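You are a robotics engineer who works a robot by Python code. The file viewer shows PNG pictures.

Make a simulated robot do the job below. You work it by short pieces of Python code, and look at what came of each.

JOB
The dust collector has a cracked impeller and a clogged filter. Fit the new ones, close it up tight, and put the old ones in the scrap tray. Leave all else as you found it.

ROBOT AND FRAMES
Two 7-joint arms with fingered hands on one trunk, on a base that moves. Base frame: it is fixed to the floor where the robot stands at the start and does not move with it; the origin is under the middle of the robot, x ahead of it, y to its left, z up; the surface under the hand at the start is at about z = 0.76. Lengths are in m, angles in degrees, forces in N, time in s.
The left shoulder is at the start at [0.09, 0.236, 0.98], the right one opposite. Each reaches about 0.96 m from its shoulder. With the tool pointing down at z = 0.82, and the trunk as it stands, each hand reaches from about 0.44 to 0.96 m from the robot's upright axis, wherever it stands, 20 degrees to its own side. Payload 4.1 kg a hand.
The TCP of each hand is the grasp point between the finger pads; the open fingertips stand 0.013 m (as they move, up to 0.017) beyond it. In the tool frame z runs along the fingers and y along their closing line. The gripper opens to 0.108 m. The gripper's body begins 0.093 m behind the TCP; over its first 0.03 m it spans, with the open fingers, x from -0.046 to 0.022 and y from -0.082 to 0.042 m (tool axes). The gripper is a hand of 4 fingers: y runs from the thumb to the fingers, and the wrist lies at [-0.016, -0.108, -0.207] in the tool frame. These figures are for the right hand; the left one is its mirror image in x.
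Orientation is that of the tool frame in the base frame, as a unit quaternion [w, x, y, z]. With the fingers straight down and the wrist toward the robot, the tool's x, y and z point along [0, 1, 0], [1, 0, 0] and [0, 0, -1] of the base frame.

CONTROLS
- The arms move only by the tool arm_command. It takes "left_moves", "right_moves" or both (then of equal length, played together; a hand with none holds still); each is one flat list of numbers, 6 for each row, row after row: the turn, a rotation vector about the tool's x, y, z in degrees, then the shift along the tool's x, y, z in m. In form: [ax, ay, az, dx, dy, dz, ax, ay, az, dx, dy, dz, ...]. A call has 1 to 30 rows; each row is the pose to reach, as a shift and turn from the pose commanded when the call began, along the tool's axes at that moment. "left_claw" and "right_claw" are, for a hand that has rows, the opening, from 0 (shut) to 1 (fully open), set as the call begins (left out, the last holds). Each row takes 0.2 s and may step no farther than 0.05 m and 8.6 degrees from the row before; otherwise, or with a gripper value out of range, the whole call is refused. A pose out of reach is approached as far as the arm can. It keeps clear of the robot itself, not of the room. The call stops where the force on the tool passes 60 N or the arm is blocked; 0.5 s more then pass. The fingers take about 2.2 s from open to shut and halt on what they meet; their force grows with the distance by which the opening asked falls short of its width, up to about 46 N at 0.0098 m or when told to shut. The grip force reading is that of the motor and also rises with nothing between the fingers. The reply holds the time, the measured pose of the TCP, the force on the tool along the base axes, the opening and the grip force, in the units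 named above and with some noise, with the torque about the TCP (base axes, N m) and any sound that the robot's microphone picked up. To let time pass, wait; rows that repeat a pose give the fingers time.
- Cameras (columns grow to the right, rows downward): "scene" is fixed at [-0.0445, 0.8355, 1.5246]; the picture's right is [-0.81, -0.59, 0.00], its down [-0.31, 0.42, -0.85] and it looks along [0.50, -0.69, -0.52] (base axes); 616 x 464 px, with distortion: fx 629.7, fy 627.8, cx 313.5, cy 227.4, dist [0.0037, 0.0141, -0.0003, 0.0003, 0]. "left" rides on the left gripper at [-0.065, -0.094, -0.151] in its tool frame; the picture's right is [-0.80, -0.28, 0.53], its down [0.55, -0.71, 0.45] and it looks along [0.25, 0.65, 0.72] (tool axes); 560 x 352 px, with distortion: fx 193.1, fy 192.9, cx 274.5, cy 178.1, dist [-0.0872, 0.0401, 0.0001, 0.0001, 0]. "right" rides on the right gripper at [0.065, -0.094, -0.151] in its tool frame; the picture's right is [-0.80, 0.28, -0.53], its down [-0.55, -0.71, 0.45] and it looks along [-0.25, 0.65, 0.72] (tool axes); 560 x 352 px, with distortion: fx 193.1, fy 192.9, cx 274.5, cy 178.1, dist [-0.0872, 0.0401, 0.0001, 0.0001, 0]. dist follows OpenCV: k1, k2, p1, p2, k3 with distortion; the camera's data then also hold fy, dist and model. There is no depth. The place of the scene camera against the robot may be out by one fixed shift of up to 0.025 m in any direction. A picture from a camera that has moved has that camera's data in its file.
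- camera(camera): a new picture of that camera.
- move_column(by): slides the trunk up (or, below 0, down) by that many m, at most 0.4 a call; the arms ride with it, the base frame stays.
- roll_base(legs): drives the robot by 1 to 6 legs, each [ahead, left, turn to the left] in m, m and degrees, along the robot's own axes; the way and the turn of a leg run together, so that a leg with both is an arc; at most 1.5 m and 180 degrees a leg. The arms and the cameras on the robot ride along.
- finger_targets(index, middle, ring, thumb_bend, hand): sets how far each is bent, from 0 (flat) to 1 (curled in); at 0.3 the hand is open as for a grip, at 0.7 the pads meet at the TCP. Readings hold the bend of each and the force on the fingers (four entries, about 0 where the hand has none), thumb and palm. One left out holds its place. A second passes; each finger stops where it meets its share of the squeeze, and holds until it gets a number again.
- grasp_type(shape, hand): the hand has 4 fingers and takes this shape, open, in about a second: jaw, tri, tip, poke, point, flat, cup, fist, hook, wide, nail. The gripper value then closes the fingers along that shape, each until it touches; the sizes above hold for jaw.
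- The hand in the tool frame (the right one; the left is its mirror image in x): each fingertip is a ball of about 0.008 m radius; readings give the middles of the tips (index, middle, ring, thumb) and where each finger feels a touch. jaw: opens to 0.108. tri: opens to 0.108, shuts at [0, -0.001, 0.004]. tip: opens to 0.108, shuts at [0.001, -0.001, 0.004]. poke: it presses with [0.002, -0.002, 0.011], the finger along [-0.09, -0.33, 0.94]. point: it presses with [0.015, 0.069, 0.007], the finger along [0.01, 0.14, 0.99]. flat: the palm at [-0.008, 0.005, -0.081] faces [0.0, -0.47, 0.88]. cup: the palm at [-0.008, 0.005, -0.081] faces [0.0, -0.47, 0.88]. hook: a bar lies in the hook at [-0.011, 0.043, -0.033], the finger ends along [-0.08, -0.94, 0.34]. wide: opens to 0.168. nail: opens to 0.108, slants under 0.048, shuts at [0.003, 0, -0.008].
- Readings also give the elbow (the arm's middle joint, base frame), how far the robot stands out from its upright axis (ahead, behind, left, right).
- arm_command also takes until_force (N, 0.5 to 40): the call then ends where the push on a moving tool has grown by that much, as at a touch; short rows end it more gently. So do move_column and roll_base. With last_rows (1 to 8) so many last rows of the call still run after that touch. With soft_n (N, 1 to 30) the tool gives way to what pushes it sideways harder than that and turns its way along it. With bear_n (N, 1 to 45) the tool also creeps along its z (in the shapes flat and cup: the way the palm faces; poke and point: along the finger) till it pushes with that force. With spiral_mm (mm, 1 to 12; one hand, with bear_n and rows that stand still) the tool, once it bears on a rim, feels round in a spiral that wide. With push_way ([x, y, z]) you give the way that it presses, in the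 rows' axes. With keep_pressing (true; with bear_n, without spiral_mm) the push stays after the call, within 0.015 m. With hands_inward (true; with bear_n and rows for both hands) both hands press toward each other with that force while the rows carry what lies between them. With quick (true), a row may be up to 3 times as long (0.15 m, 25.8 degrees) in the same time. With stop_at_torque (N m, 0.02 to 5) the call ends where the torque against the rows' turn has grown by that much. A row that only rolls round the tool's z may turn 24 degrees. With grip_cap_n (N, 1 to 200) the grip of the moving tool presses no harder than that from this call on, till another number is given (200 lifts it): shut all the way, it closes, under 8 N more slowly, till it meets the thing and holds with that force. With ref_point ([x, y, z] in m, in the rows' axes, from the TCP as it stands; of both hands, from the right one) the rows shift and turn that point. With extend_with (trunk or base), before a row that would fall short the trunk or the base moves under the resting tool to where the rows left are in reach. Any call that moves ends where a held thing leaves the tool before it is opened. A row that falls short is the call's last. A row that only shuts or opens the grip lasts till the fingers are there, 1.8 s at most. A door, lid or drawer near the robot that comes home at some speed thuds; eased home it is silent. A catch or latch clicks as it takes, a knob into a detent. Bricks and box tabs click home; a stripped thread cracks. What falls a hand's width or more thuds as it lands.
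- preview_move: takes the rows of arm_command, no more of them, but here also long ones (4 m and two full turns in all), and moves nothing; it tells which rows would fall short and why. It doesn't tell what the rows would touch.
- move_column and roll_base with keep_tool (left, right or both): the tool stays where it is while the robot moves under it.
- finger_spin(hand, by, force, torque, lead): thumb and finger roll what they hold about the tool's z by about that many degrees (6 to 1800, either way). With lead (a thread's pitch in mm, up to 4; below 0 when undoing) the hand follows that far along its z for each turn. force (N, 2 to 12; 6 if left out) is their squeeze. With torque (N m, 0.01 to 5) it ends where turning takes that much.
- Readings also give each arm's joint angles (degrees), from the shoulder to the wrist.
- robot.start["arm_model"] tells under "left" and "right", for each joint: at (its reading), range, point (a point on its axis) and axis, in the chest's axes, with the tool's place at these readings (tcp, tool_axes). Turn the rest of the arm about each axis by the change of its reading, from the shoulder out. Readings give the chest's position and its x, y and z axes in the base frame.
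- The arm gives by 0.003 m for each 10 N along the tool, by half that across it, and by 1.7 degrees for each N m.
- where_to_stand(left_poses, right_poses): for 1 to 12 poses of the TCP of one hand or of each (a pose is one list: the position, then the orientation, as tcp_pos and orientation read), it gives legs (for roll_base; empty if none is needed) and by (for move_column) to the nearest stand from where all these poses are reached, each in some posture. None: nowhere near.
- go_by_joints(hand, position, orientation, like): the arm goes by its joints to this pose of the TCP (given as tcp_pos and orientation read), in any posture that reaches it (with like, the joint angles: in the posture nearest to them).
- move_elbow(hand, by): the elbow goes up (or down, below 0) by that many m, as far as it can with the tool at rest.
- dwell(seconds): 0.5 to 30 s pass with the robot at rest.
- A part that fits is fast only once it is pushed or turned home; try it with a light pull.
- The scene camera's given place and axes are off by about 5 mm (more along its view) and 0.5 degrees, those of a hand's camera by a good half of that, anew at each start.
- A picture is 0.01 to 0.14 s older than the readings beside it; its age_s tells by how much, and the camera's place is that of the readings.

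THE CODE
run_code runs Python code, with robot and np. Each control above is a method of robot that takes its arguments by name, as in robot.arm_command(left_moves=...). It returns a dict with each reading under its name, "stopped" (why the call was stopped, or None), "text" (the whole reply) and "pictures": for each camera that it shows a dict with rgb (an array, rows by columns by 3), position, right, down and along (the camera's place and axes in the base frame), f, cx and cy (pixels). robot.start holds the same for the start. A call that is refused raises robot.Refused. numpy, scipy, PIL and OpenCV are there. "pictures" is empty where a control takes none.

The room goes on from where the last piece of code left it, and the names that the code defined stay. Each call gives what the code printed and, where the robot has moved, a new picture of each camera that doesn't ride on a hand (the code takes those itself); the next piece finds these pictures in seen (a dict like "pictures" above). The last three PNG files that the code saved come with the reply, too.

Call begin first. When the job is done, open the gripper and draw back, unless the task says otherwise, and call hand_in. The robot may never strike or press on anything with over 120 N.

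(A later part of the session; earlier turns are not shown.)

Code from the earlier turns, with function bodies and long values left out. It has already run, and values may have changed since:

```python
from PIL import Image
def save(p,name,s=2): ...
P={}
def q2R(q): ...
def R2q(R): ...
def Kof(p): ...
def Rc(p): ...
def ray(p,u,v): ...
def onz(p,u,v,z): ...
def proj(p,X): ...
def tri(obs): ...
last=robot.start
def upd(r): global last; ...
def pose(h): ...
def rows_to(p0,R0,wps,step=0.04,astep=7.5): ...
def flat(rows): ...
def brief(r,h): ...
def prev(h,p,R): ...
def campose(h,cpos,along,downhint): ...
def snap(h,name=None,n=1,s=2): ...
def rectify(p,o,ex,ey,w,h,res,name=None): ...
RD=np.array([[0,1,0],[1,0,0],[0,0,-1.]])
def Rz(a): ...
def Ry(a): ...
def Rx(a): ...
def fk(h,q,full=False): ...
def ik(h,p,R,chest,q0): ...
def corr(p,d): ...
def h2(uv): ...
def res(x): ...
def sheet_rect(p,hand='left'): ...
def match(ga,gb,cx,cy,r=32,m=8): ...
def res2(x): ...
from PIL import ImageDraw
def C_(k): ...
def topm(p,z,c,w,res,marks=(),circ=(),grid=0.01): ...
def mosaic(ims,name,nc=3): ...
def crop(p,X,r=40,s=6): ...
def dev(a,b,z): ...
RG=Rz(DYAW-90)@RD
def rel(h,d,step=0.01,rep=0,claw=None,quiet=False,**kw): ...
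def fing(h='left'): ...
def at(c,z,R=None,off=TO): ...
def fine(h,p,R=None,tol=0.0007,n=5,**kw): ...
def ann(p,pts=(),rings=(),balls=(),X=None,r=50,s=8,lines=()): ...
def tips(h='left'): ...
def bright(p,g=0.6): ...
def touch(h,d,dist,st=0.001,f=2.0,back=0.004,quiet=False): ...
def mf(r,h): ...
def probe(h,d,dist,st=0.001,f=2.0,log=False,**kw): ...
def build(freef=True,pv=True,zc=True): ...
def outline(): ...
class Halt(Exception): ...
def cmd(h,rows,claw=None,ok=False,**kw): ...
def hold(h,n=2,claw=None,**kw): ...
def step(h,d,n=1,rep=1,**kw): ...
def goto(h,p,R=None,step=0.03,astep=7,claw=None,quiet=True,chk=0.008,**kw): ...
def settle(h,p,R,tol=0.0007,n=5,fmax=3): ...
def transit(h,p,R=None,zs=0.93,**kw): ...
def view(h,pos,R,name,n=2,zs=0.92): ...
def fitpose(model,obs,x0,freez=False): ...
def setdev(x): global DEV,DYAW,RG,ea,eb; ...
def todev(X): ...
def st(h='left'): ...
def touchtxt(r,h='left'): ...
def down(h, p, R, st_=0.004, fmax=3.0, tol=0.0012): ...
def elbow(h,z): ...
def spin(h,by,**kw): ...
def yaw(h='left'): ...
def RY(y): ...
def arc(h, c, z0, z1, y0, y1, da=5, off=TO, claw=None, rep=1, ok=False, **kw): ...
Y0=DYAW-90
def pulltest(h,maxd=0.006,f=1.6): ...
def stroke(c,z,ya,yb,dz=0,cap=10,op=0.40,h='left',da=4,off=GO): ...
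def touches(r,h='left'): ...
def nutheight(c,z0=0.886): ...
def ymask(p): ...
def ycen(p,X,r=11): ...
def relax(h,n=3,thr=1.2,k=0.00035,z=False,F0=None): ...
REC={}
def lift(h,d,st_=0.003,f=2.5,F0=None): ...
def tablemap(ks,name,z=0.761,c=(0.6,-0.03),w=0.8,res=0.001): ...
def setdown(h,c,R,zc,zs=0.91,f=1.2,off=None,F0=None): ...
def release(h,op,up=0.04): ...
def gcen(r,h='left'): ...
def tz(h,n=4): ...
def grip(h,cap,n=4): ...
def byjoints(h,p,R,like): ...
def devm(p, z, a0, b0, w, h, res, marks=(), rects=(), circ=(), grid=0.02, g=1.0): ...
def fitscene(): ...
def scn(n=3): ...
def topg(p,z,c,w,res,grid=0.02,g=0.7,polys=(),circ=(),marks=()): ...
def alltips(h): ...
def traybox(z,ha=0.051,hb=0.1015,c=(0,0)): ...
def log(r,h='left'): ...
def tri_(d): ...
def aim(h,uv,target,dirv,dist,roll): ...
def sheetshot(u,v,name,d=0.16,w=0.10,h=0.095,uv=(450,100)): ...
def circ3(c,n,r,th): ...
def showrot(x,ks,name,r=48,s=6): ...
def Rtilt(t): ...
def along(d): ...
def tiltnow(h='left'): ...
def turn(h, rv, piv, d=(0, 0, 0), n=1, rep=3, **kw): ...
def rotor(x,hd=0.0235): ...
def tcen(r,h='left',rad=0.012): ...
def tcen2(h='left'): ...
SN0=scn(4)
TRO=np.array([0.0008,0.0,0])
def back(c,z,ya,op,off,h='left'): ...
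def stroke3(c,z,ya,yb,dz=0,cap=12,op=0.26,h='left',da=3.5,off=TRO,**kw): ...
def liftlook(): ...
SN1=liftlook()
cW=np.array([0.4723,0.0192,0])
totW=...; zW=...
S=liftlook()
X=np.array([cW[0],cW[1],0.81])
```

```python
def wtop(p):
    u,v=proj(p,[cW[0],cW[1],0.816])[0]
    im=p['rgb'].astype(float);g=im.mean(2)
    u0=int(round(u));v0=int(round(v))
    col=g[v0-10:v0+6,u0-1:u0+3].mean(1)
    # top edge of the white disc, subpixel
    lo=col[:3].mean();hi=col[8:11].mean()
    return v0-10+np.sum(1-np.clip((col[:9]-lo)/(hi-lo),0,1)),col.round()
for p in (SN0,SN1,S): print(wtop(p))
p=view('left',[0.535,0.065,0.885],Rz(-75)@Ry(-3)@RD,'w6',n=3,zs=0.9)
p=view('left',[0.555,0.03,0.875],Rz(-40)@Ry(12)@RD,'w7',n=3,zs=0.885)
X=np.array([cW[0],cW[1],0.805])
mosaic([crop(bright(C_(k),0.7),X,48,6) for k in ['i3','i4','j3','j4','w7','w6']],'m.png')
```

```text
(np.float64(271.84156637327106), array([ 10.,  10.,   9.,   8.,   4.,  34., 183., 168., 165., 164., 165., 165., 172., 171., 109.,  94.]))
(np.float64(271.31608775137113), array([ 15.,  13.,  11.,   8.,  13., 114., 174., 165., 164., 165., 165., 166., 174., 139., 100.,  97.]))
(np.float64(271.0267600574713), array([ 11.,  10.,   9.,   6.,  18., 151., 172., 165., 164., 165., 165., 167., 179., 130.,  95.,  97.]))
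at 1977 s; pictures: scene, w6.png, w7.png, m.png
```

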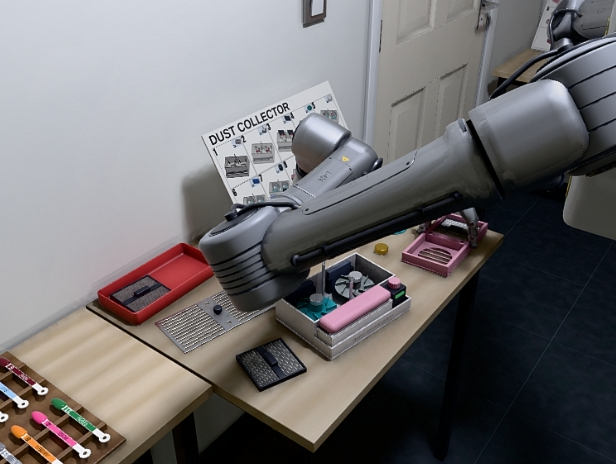

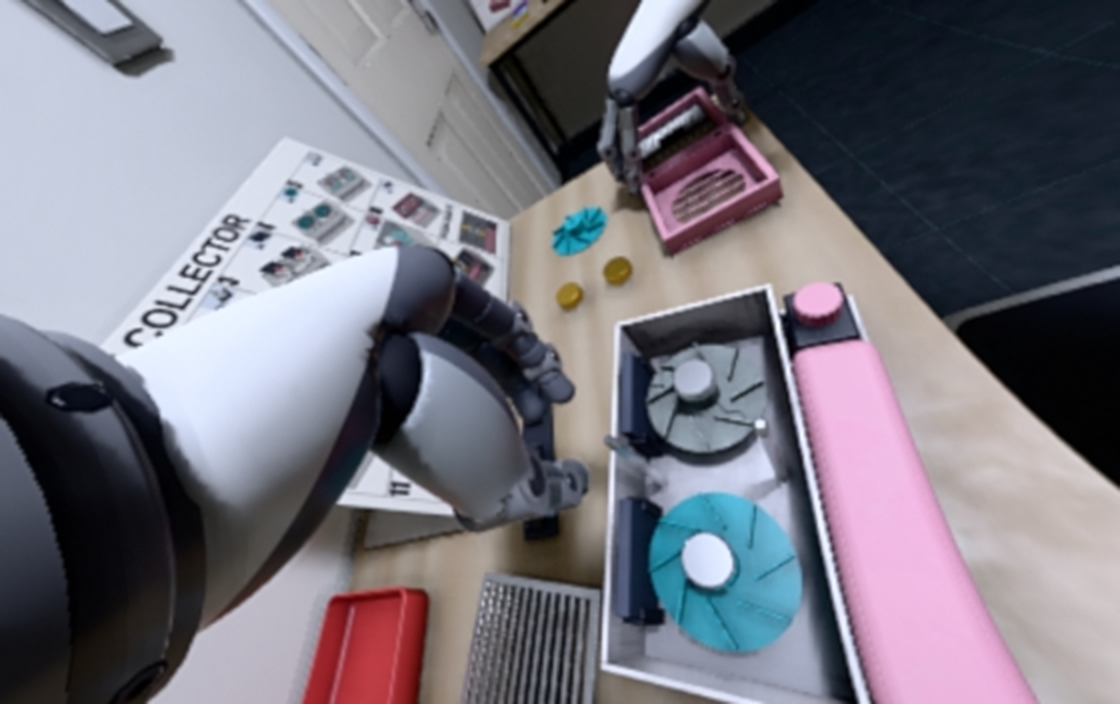

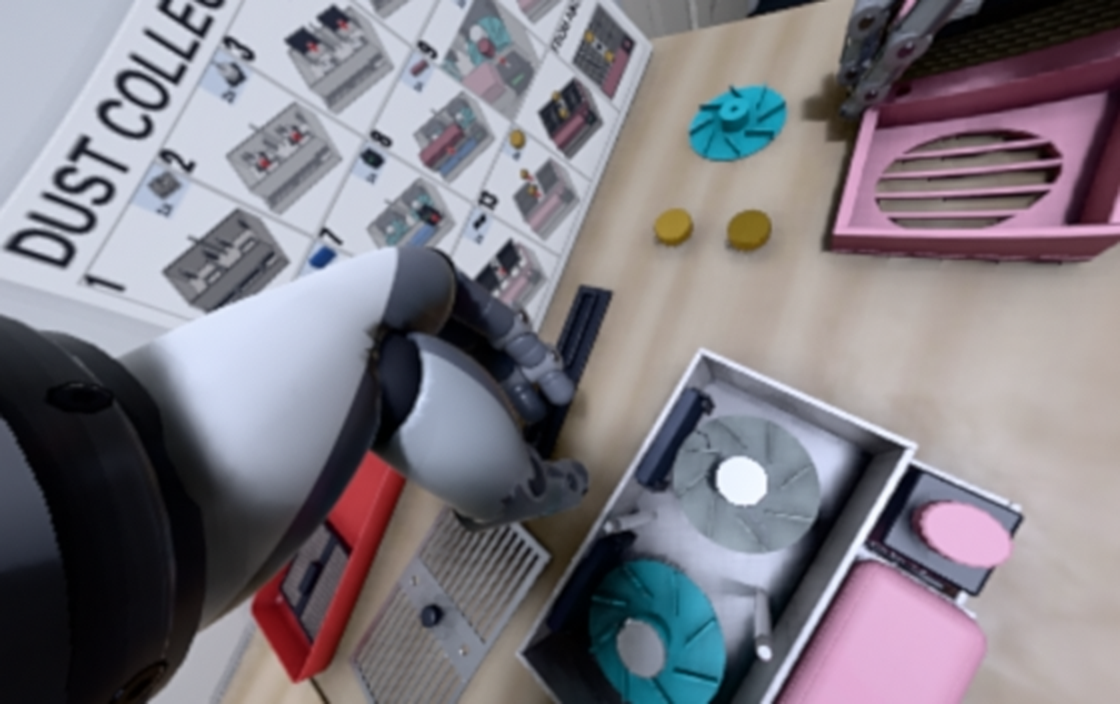

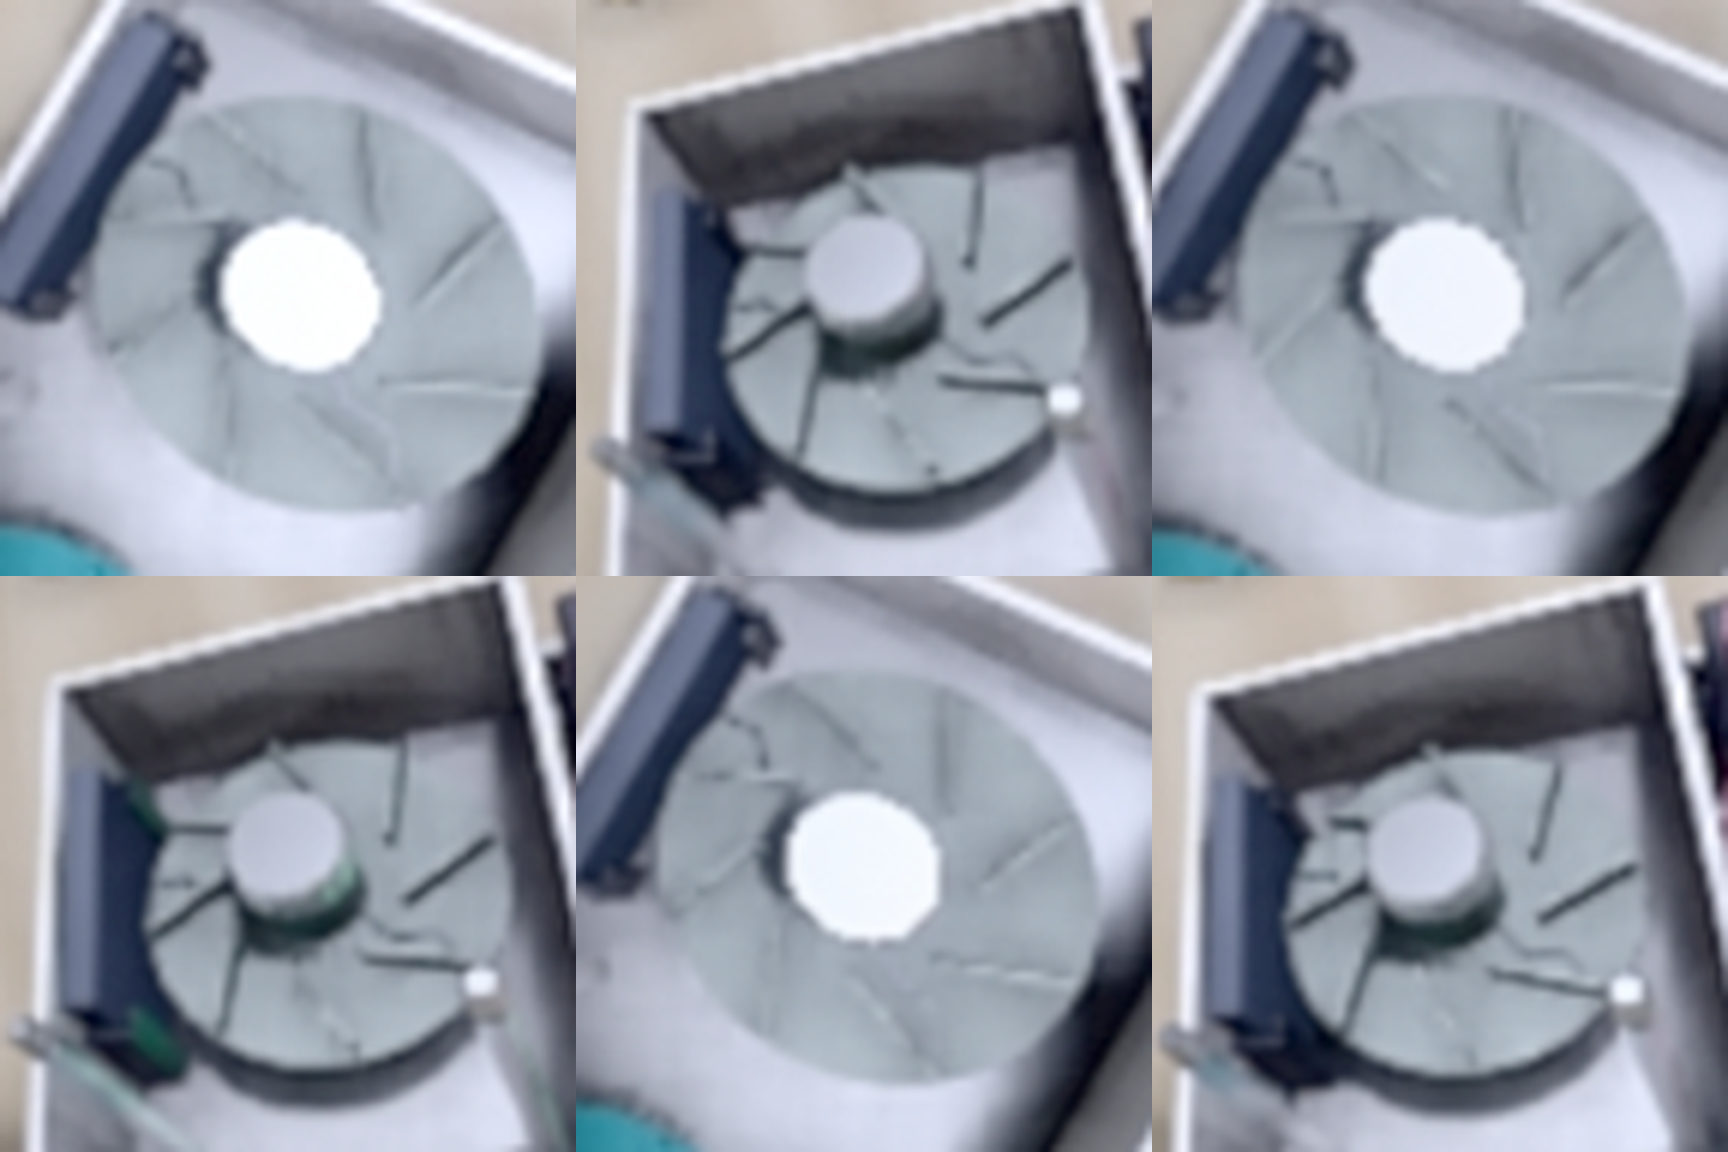

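```python
transit('left',at(cW,0.90,RG,TRO),RG,zs=0.90)
elbow('left',1.18)
cW=np.array([0.4728,0.0192,0])
fine('left',at(cW,0.838,RG,TRO),RG)
down('left',at(cW,zW,RG,TRO),RG)
for i in range(5):
    r=stroke3(cW,zW,Y0-48,Y0+48,dz=0.0002);zW+=0.0002;totW+=96
print(totW,zW)
S=liftlook();P['SW5']=S;P['SW5']['h']='scene'
X=np.array([cW[0],cW[1],0.81])
print(wtop(S))
mosaic([crop(SN0,X,32,9),crop(P['SW4'],X,32,9),crop(S,X,32,9)],'m.png')
```

```text
elbow [0.3903, 0.4366, 1.1746] [57.5, 45.2, -76.3, 119.2, 79.0, -49.3, -23.9]
left at [0.4707 0.0198 0.8385] err mm [-1.3  0.4  0.5] F [-0.3, 0.1, -0.5] elbow [0.3802, 0.4262, 1.138]
g [ 1.9 -1.   0. ] centre [0.4746 0.0187 0.8163] w 0.0166 0.0168 F [ 0.5 -1.  -0. ] [-0.3 -0.5  0. ] Tz -0.04 ff [2.9, 5.0] 7.1 j6 -58.4
g [ 1.2 -2.1  0. ] centre [0.4745 0.0207 0.8169] w 0.0178 0.0169 F [-0.6 -1.1  0.1] [-0.6 -1.1  0.7] Tz -0.03 ff [3.5, 4.9] 6.9 j6 -57.2
g [ 1.1 -2.   0. ] centre [0.4765 0.0203 0.8163] w 0.0172 0.0167 F [-0.3 -0.8  0.2] [-0.9 -0.8  1.2] Tz 0.03 ff [4.4, 6.9] 10.0 j6 -55.5
g [ 1.2 -0.1  0. ] centre [0.4732 0.0181 0.8171] w 0.0153 0.0153 F [ 0.2 -0.1  0.1] [ 0.4 -0.6  0.2] Tz -0.03 ff [2.6, 5.3] 6.7 j6 -54.8
g [ 0.6 -1.8  0. ] centre [0.4744 0.0193 0.8168] w 0.0161 0.0156 F [-0.4 -0.   0.4] [-0.5 -0.4  0.5] Tz -0.01 ff [3.3, 4.1] 6.6 j6 -53.4
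1222 0.8173999999999997
elbow [0.3925, 0.44, 1.1827] [58.8, 45.9, -78.5, 119.0, 79.7, -46.4, -23.7]
(np.float64(270.68751123090743), array([ 12.,  11.,  10.,   7.,  58., 165., 169., 165., 165., 166., 165., 172., 170.,  97.,  95., 103.]))
at 2126 s; pictures: scene, m.png
```

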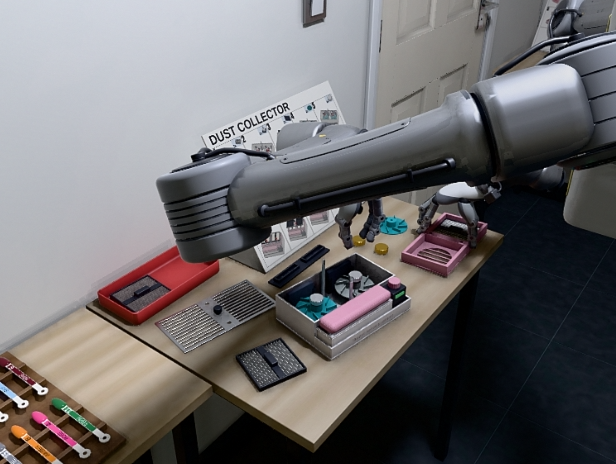

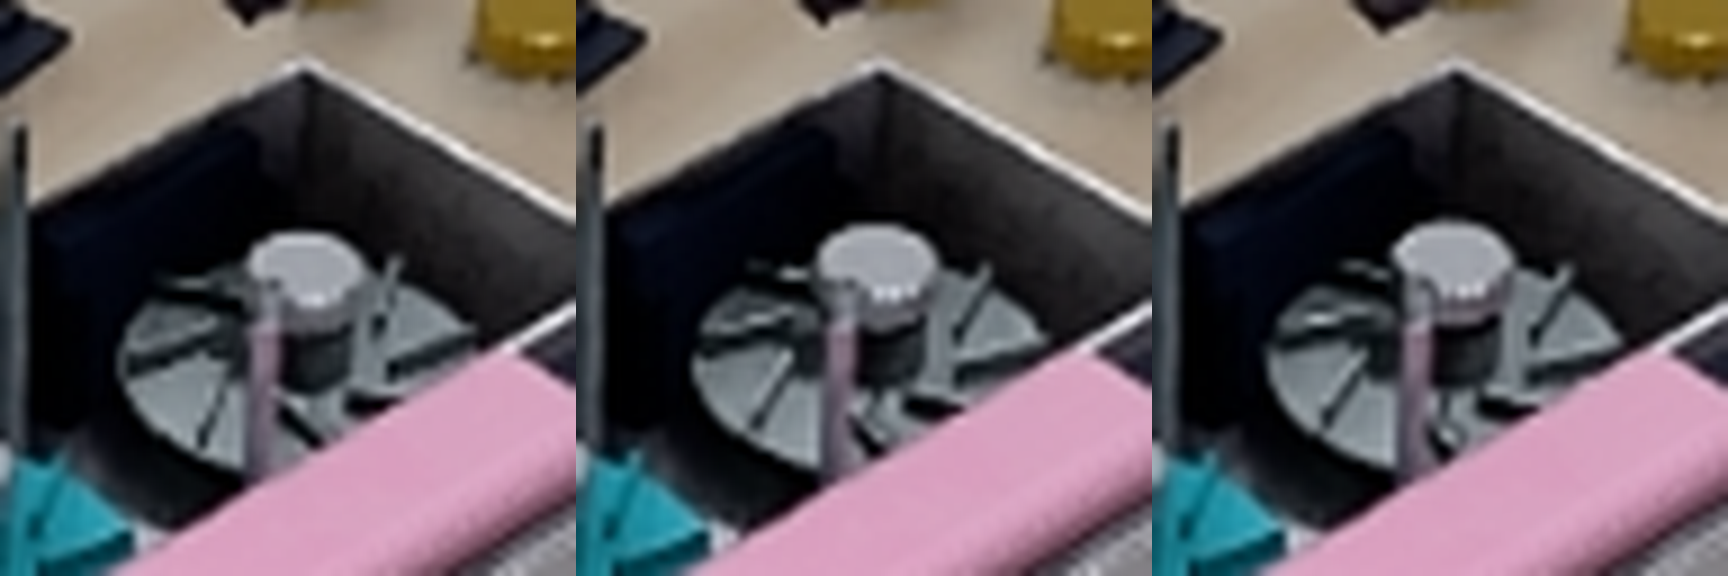

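```python
cW=np.array([0.4733,0.0192,0])
fine('left',at(cW,0.838,RG,TRO),RG)
down('left',at(cW,zW,RG,TRO),RG)
for i in range(2):
    r=stroke3(cW,zW,Y0-48,Y0+48,dz=0.0002);zW+=0.0002;totW+=96
print(totW,zW)
def lifttest(d=0.003):
    A=snap('left',n=2);pa=pose('left')[0];Fa=mf(hold('left',8),'left')
    for i in range(int(round(d/0.001))):
        r=step('left',[0,0,0.001],1,2)
    Fb=mf(hold('left',8),'left');B=snap('left',n=2);pb=pose('left')[0]
    print('dz',(pb-pa)*1000,'F',Fa,Fb)
    return A,B
A,B=lifttest()
P['la']=A;P['lb']=B
X=np.array([cW[0],cW[1],0.80])
u,v=proj(A,X)[0]
def cr(p,u,v,r=60,s=7): 
    im=Image.fromarray(bright(p,0.7)['rgb']).crop((int(u-r),int(v-r),int(u+r),int(v+r)));return im.resize((im.width*s,im.height*s),Image.LANCZOS)
D=dict(A);D['rgb']=np.clip(128+2*(B['rgb'].astype(int)-A['rgb']),0,255).astype(np.uint8)
mosaic([cr(A,u,v,55,6),cr(B,u,v,55,6),cr(D,u,v,55,6)],'m.png')
```

```text
left at [0.4731 0.0191 0.8382] err mm [ 0.6 -0.3  0.2] F [0.1, 0.7, 0.3] elbow [0.383, 0.4256, 1.1492]
g [1.4 0.  0. ] centre [0.4727 0.0199 0.8181] w 0.0162 0.0145 F [-0.   0.   0.3] [ 0.2 -0.2 -0. ] Tz 0.04 ff [4.2, 6.9] 10.2 j6 -58.4
g [-0.5 -2.1  0. ] centre [0.474  0.0225 0.817 ] w 0.0153 0.0131 F [-0.4 -1.   0.7] [-0.3 -0.5  0.2] Tz 0.01 ff [9.5, 3.1] 11.1 j6 -56.5
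1414 0.8177999999999996
dz [ 1.4 -1.4  3.9] F [-0.04 -0.36  0.13] [-0.16 -0.49 -0.13]
at 2175 s; pictures: scene, m.png
```

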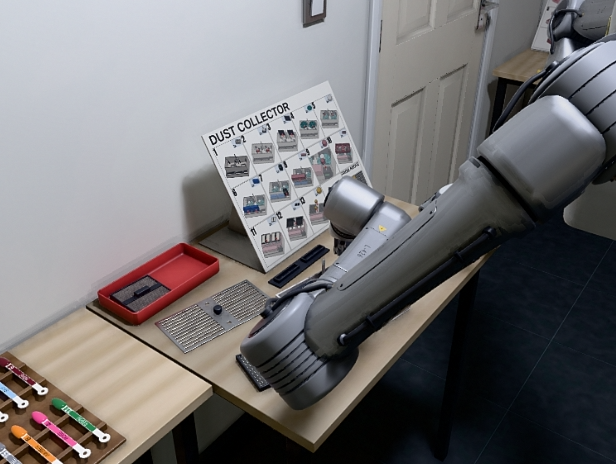

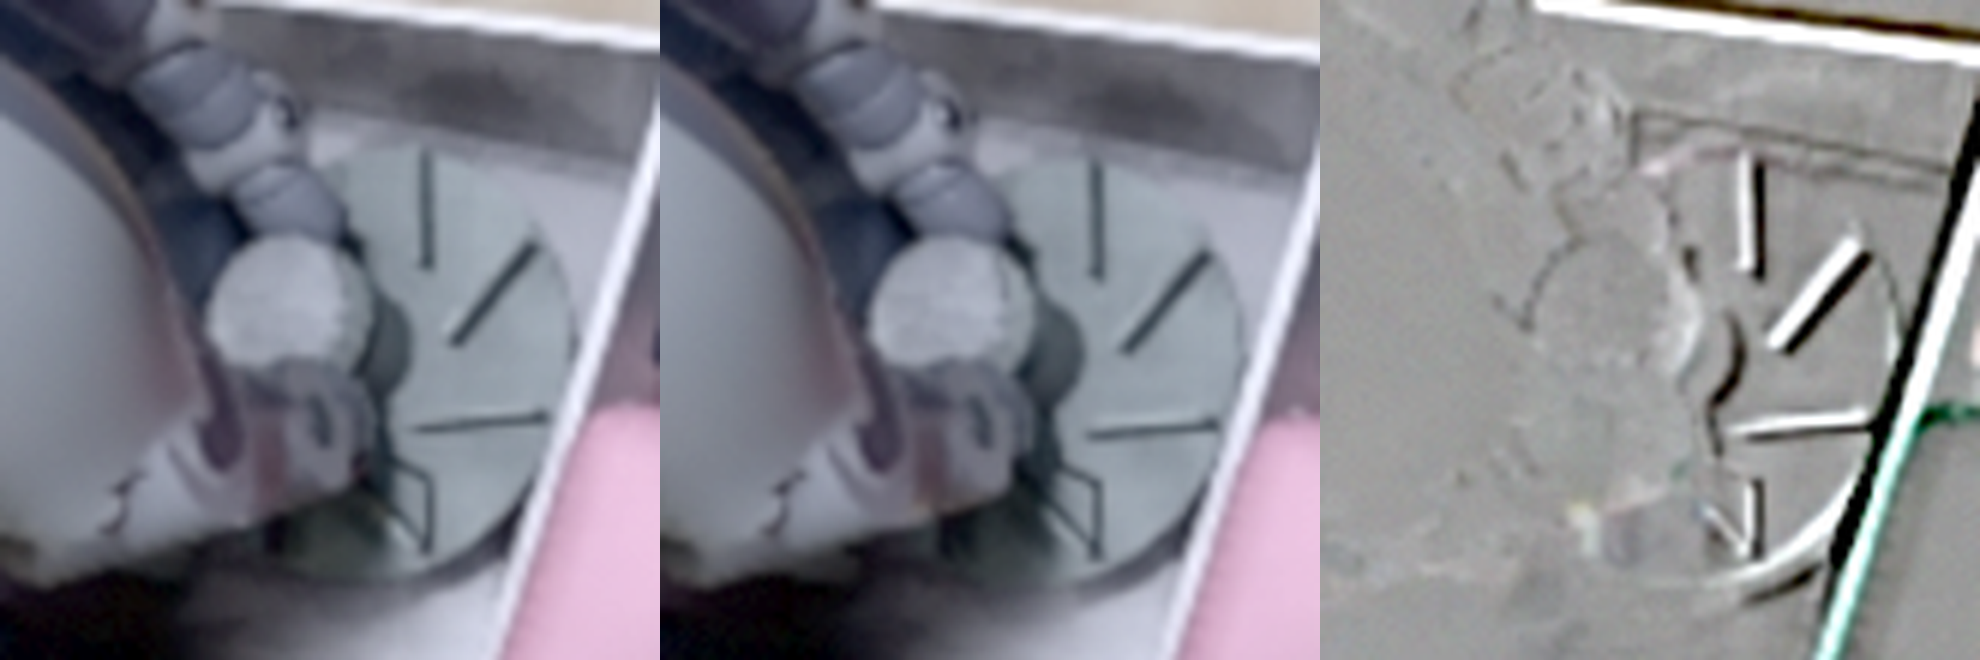

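```python
import cv2
def shift(A,B,X,r=14):
    u,v=proj(A,X)[0];u=int(round(u));v=int(round(v))
    a=cv2.resize(A['rgb'].mean(2).astype(np.float32)[v-r:v+r,u-r:u+r],None,fx=8,fy=8,interpolation=cv2.INTER_CUBIC)
    b=cv2.resize(B['rgb'].mean(2).astype(np.float32)[v-r-7:v+r+7,u-r-7:u+r+7],None,fx=8,fy=8,interpolation=cv2.INTER_CUBIC)
    m=cv2.matchTemplate(b,a,cv2.TM_CCOEFF_NORMED);_,mx,_,loc=cv2.minMaxLoc(m)
    return (np.array(loc)/8-7).round(2),round(mx,3),(proj(B,X)[0]-proj(A,X)[0]).round(2)
u,v=proj(A,X)[0]
Xd=onz(A,u-55+475/6,v-55+310/6,0.796) if True else None
print(Xd)
print('disc',shift(A,B,Xd,13))
Xh=onz(A,u-55+625/6,v-55+420/6,0.823)
print('cover',shift(A,B,Xh,10))
r=hold('left',2);log(r);touchtxt(r);print(last['left_fingertips'])
```

```text
[0.4494 0.0126 0.796 ]
disc (array([1.88, 1.5 ]), 0.984, array([-0.06,  2.35]))
cover (array([1.88, 1.88]), 0.995, array([-0.21,  2.91]))
yaw -54.8 tcp [0.477  0.0197 0.8209] mid [0.4716 0.0208 0.8173] mid_t [-3.8 -4.1  3.6] w 0.0126 ff [9.2, 2.3, 0.1] 10.4 F [-0.2 -0.4 -0.4] T [0.06, -0.03, 0.03]
left_touch: [[-0.0083, 0.0078, 0.0038], [0.006, 0.0077, 0.0043], -, [-0.001, -0.0147, 0.0023]]
[[-0.0095, 0.0118, 0.0046], [0.0086, 0.0121, 0.0048], [0.0274, -0.0045, -0.0708], [0.0019, -0.0199, 0.0027]]
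at 2176 s; pictures: scene
```

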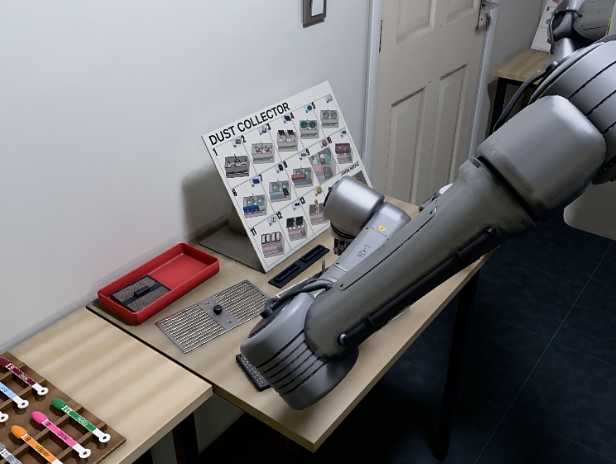

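```python
REC['wnut_free']=dict(pose=pose('left'),tot=totW,zW=zW)
A2,B2=lifttest()
print('disc',shift(A2,B2,Xd,13));print('cover',shift(A2,B2,Xh,10))
D=dict(A2);D['rgb']=np.clip(128+2*(B2['rgb'].astype(int)-A2['rgb']),0,255).astype(np.uint8)
mosaic([cr(A,u,v,55,6),cr(B2,u,v,55,6),cr(D,u,v,55,6)],'m.png')
r=hold('left',2);log(r);touchtxt(r)
```

```text
dz [-0.9  0.1  3.3] F [-0.05 -0.34 -0.15] [ 0.13 -0.06 -0.05]
disc (array([0.5 , 0.62]), 0.986, array([2.25, 0.79]))
cover (array([-0.12,  0.62]), 0.997, array([2.15, 0.55]))
yaw -54.8 tcp [0.4761 0.0198 0.8242] mid [0.4707 0.0209 0.8206] mid_t [-3.8 -4.1  3.6] w 0.0126 ff [9.0, 2.3, 0.0] 10.5 F [-0.2  0.3 -0.3] T [-0.04, -0.02, -0.03]
left_touch: [[-0.0078, 0.0077, 0.0038], [0.0058, 0.0071, 0.0044], -, [-0.0008, -0.0139, 0.003]]
at 2185 s; pictures: scene, m.png
```

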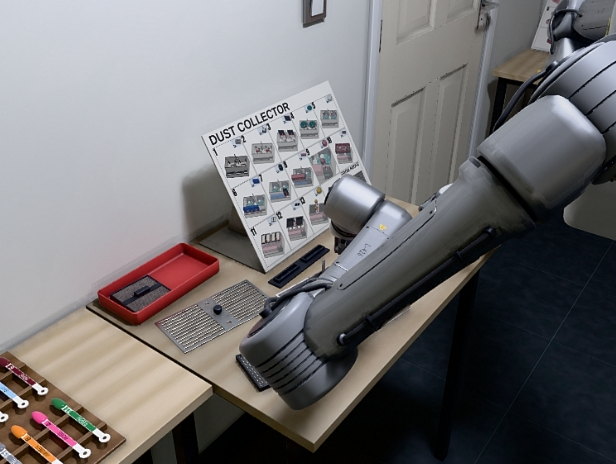

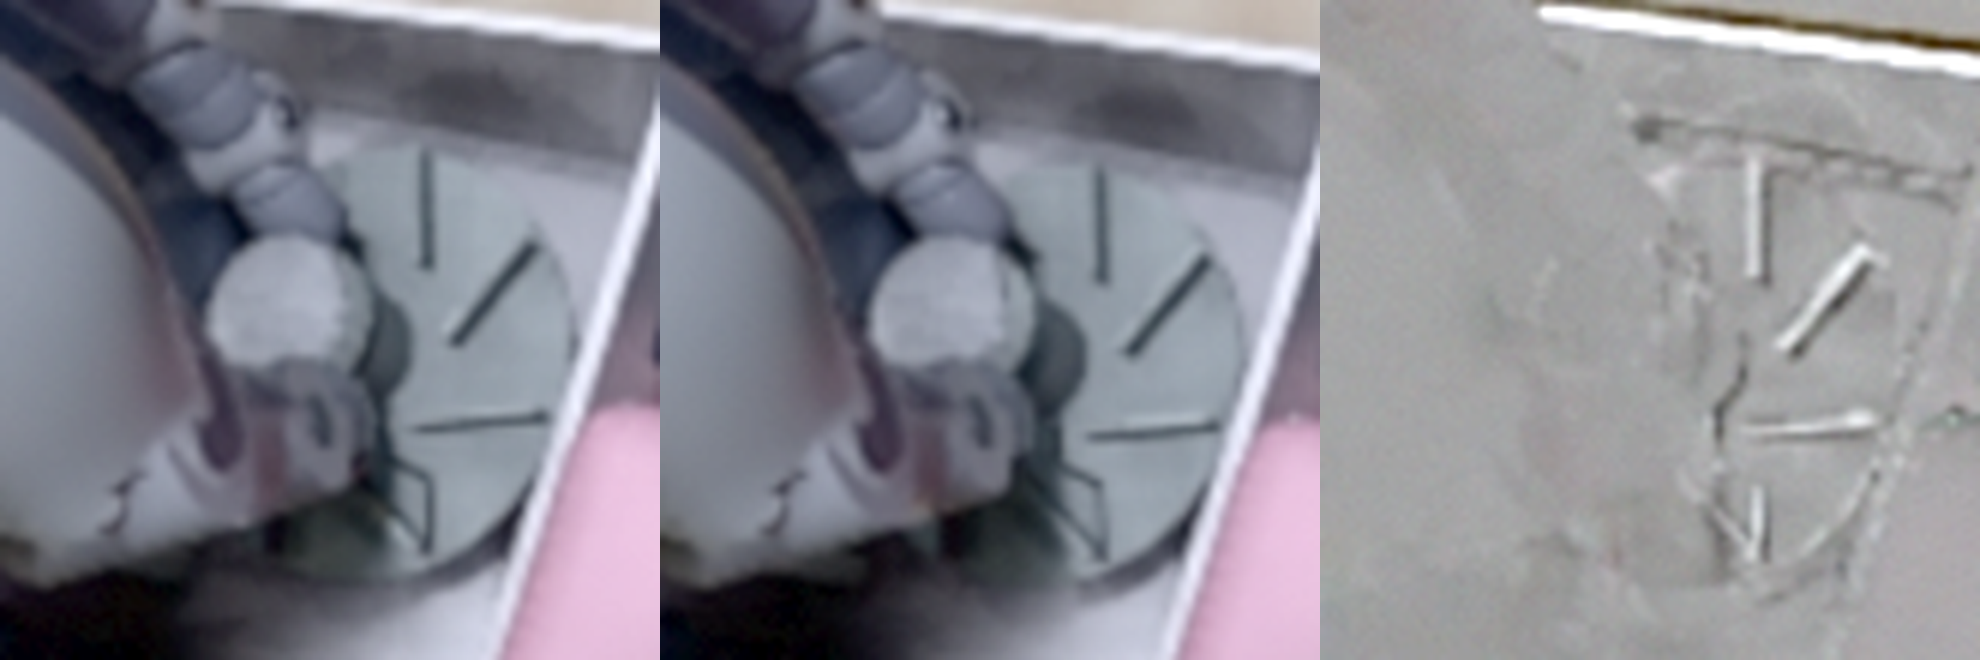

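```python
lift('left',0.009,0.0015,f=1.5)
C=snap('left','wn0',n=2)
print('disc',shift(A2,C,Xd,13))
ok=lift('left',0.012,0.003,f=1.5)
C2=snap('left','wn1',n=2)
mosaic([cr(A,u,v,55,6),cr(C,u,v,55,6),cr(C2,u,v,55,6)],'m.png')
r=hold('left',2);log(r);touchtxt(r)
```

```text
disc (array([3.25, 2.62]), 0.964, array([4.23, 2.16]))
yaw -54.8 tcp [0.4761 0.0186 0.8449] mid [0.4707 0.0197 0.8413] mid_t [-3.8 -4.1  3.6] w 0.0126 ff [9.1, 2.2, 0.0] 10.5 F [ 0.3 -0.1 -0.3] T [-0.03, 0.0, -0.02]
left_touch: [[-0.0077, 0.0078, 0.0038], [0.0073, 0.0063, 0.0034], -, [-0.0008, -0.0141, 0.0032]]
at 2197 s; pictures: scene, wn0.png, wn1.png, m.png
```

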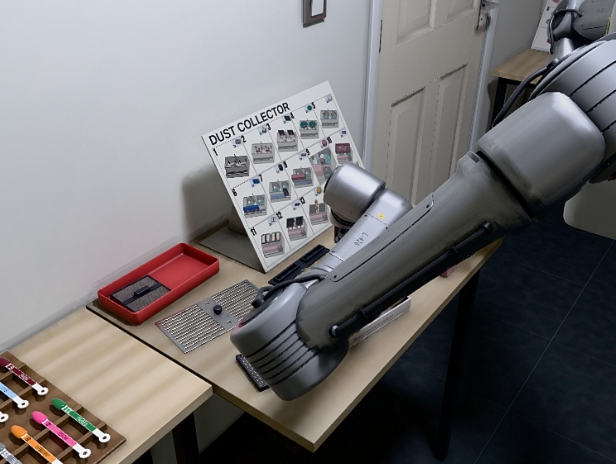

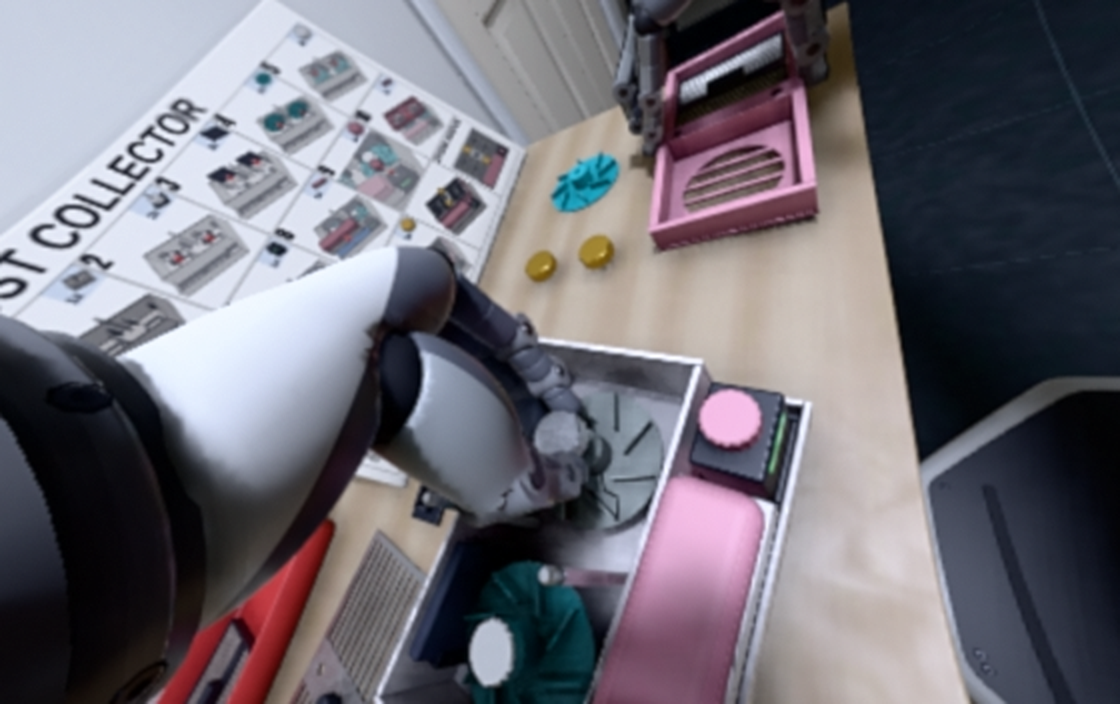

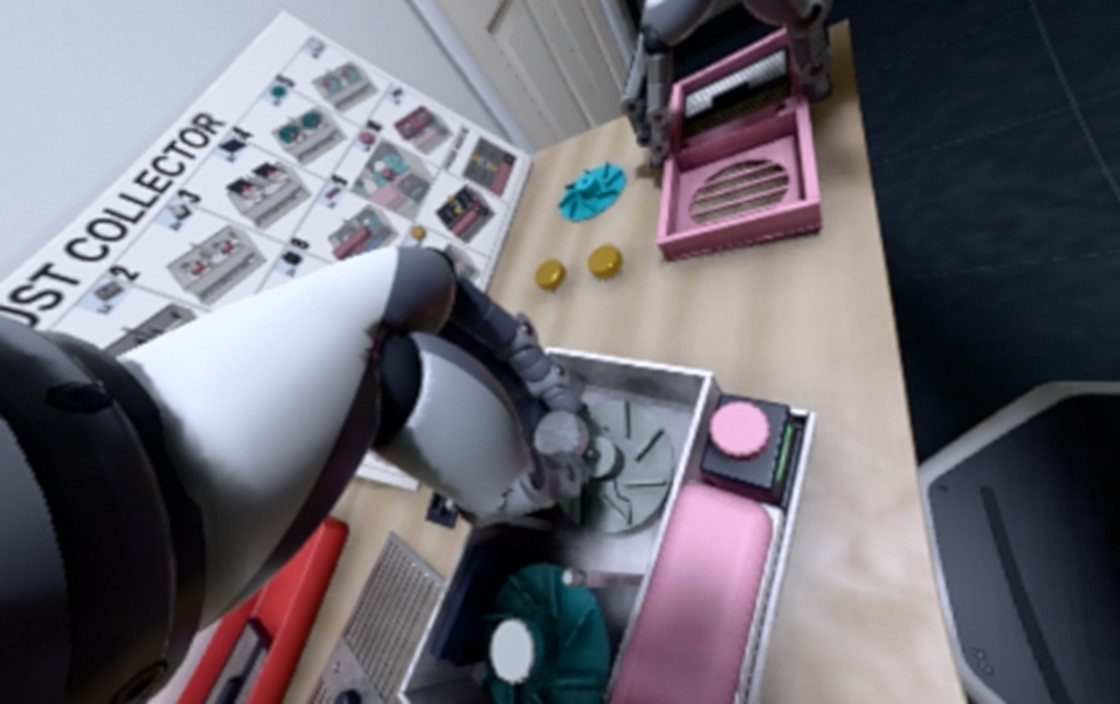

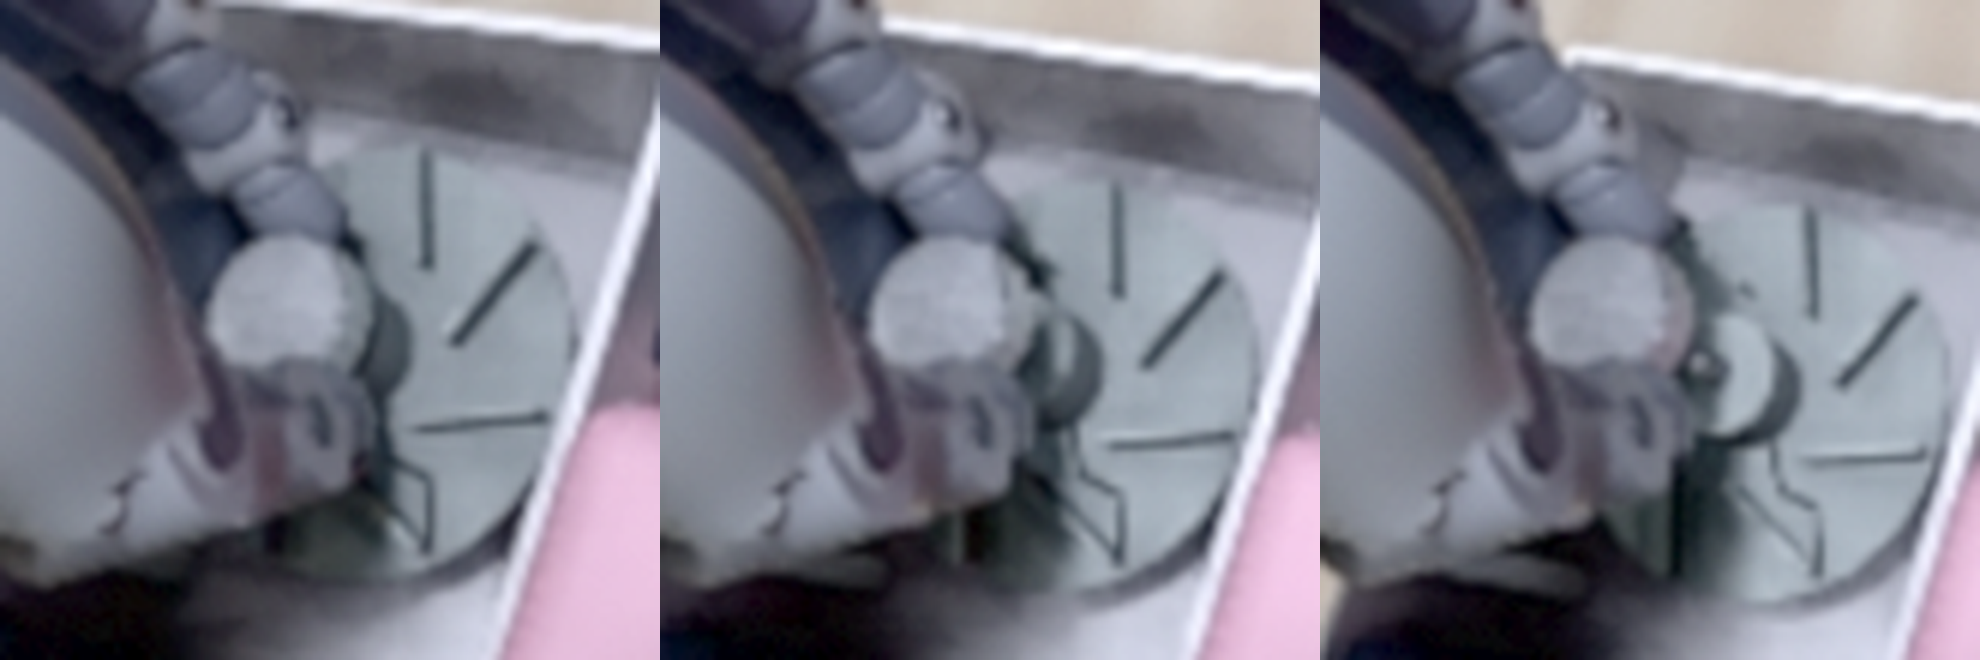

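```python
p0,R0=pose('left')
goto('left',[p0[0],p0[1],0.90],R0,step=0.008)
goto('left',[0.474,0.019,0.905],RG)
elbow('left',1.18)
S=scn(4);P['SW6']=S;P['SW6']['h']='scene'
r=hold('left',2);log(r);touchtxt(r)
c=[0.58,0.0];w=0.72;res=0.0008
im=topm(S,0.761,c,w,res);d=ImageDraw.Draw(im)
f=lambda x,y:((c[1]+w/2-y)/res,(c[0]+w/2-x)/res)
for x in np.arange(0.3,0.91,0.1):
    for y in np.arange(-0.3,0.31,0.1):
        uu,vv=f(x,y);d.line([uu-4,vv,uu+4,vv],fill=(255,0,0));d.line([uu,vv-4,uu,vv+4],fill=(255,0,0));d.text((uu+3,vv+3),'%.1f,%.1f'%(x,y),fill=(255,255,0))
im.save('top.png')
X=np.array([cW[0],cW[1],0.81])
mosaic([crop(SN0,X,32,9),crop(S,X,32,9),crop(S,pose('left')[0],32,9)],'m.png')
```

```text
elbow [0.3928, 0.4385, 1.1804] [58.4, 45.9, -76.8, 119.7, 79.2, -48.3, -23.3]
yaw -102.6 tcp [0.4744 0.0192 0.9059] mid [0.4716 0.024  0.9022] mid_t [-3.8 -4.1  3.6] w 0.0126 ff [8.8, 2.1, 0.1] 10.4 F [-0.1 -0.2 -0.2] T [0.0, -0.01, -0.04]
left_touch: [[-0.0074, 0.0081, 0.0035], [0.0057, 0.0066, 0.0037], -, [-0.0006, -0.0144, 0.0029]]
at 2202 s; pictures: scene, top.png, m.png
```

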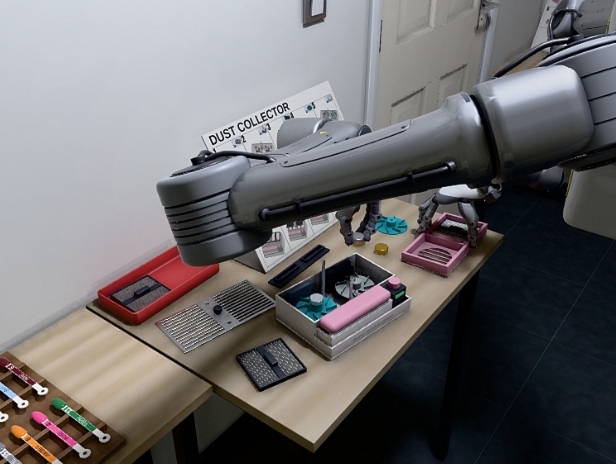

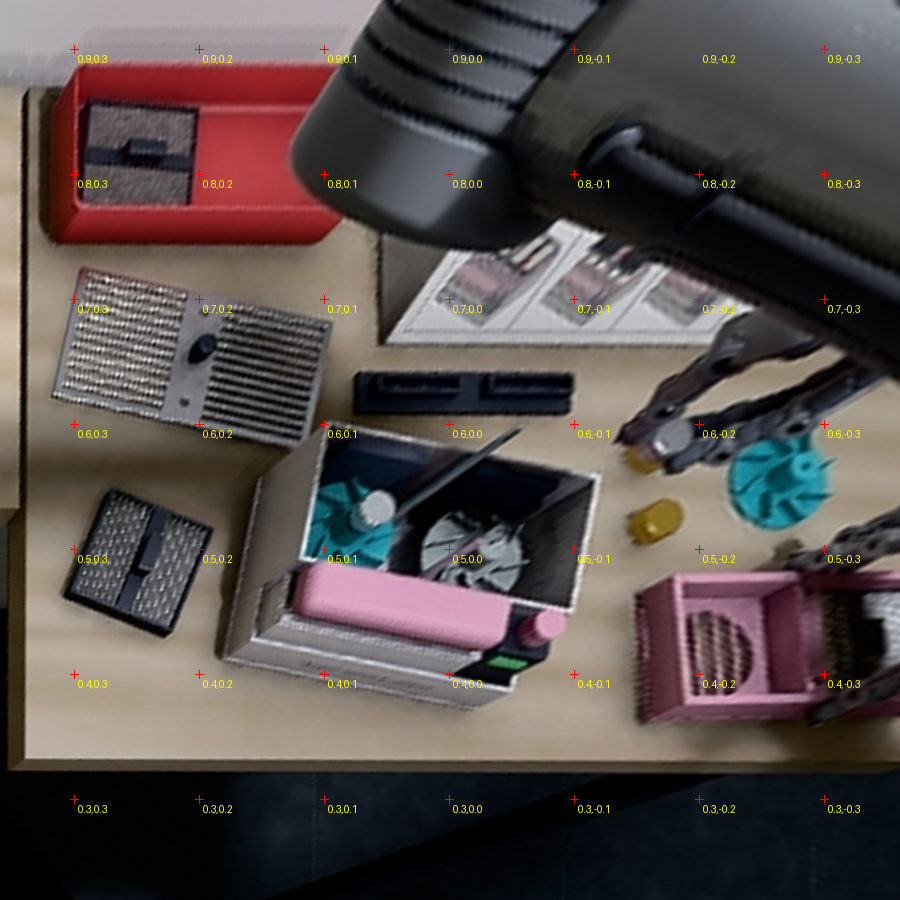

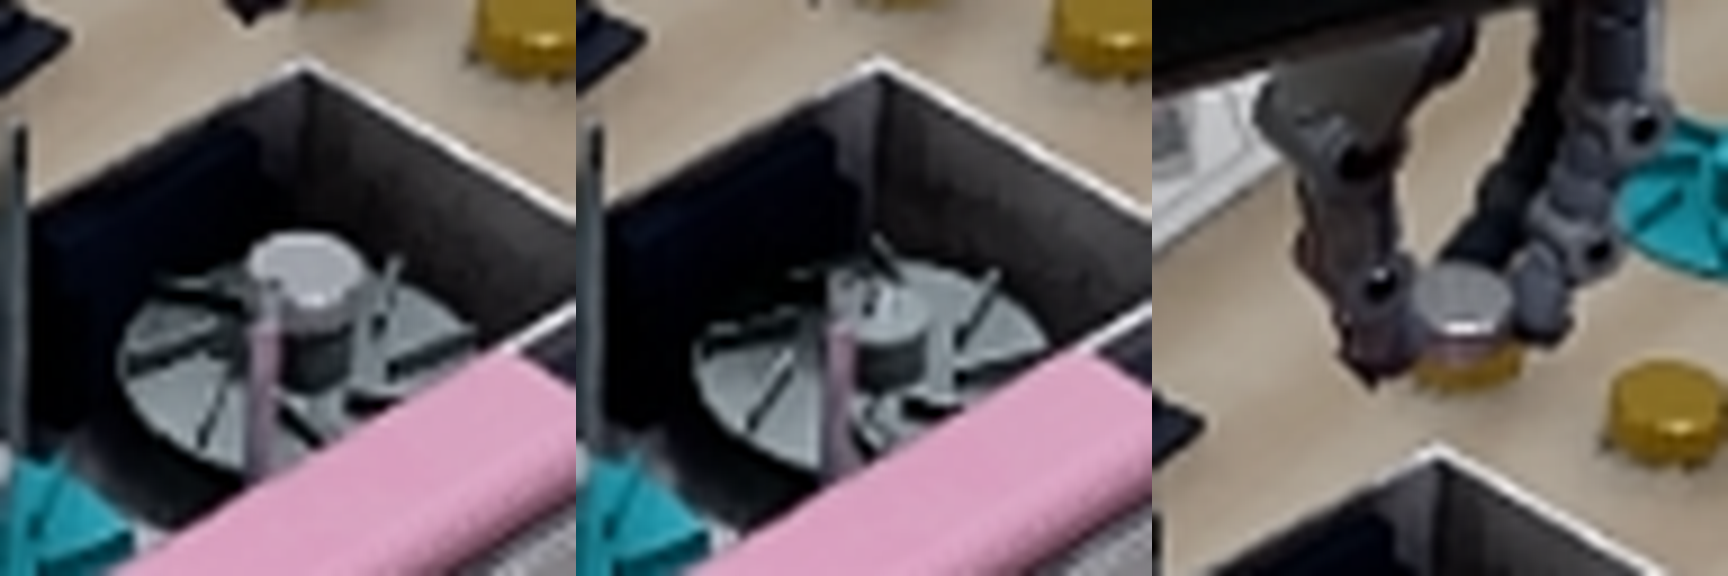

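```python
P['wn2']=snap('left','wn2',n=2)
RWN=RY(-90)
try:
    print(prev('left',[([0.39,0.27,0.905],RWN),([0.39,0.27,0.773],RWN)]))
except Exception as e: print('err',e)
```

```text
err prev() missing 1 required positional argument: 'R'
at 2202 s; pictures: wn2.png
```

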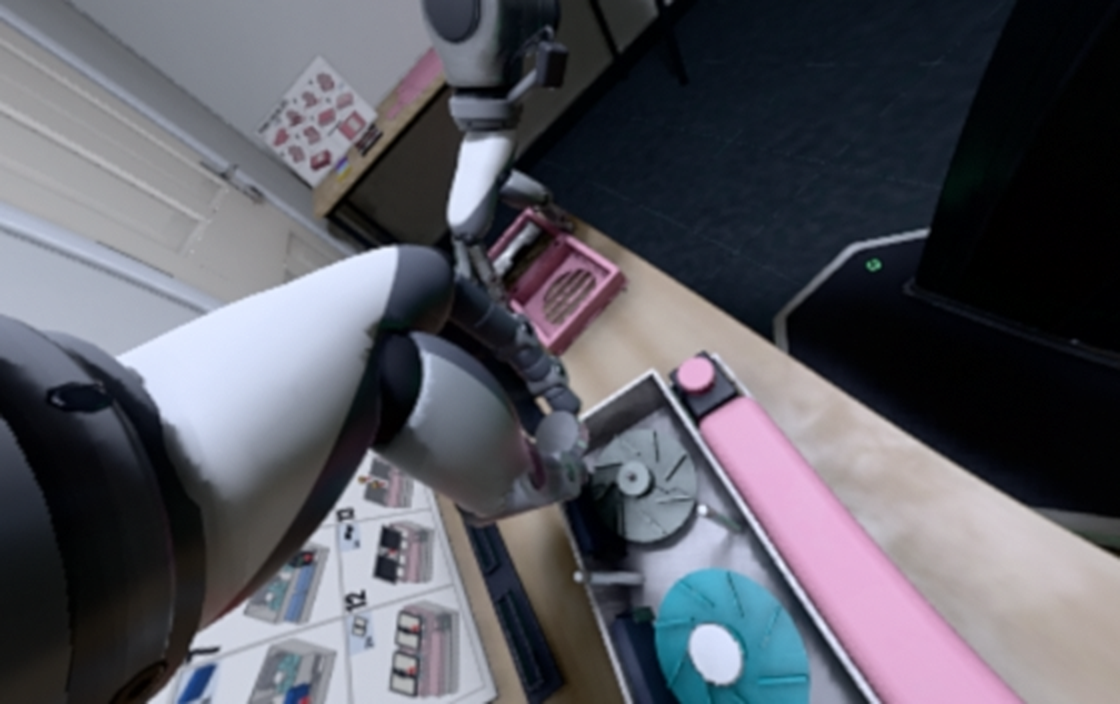

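```python
def prevw(h,wps):
    p0,R0=pose(h)
    r=robot.preview_move(**{h+'_moves':flat(rows_to(p0,R0,[(np.array(p,float),R) for p,R in wps],0.1,20))}); print(r['text']); return r
RWN=RY(-80)
r=prevw('left',[([0.39,0.27,0.905],RWN),([0.39,0.27,0.773],RWN)])
```

```text
every row is in reach
left fingertips at the last pose, as now bent (base frame): [[0.381, 0.257, 0.767], [0.4, 0.26, 0.767], [0.415, 0.279, 0.843], [0.386, 0.29, 0.769]]
at 2202 s; pictures: scene
```

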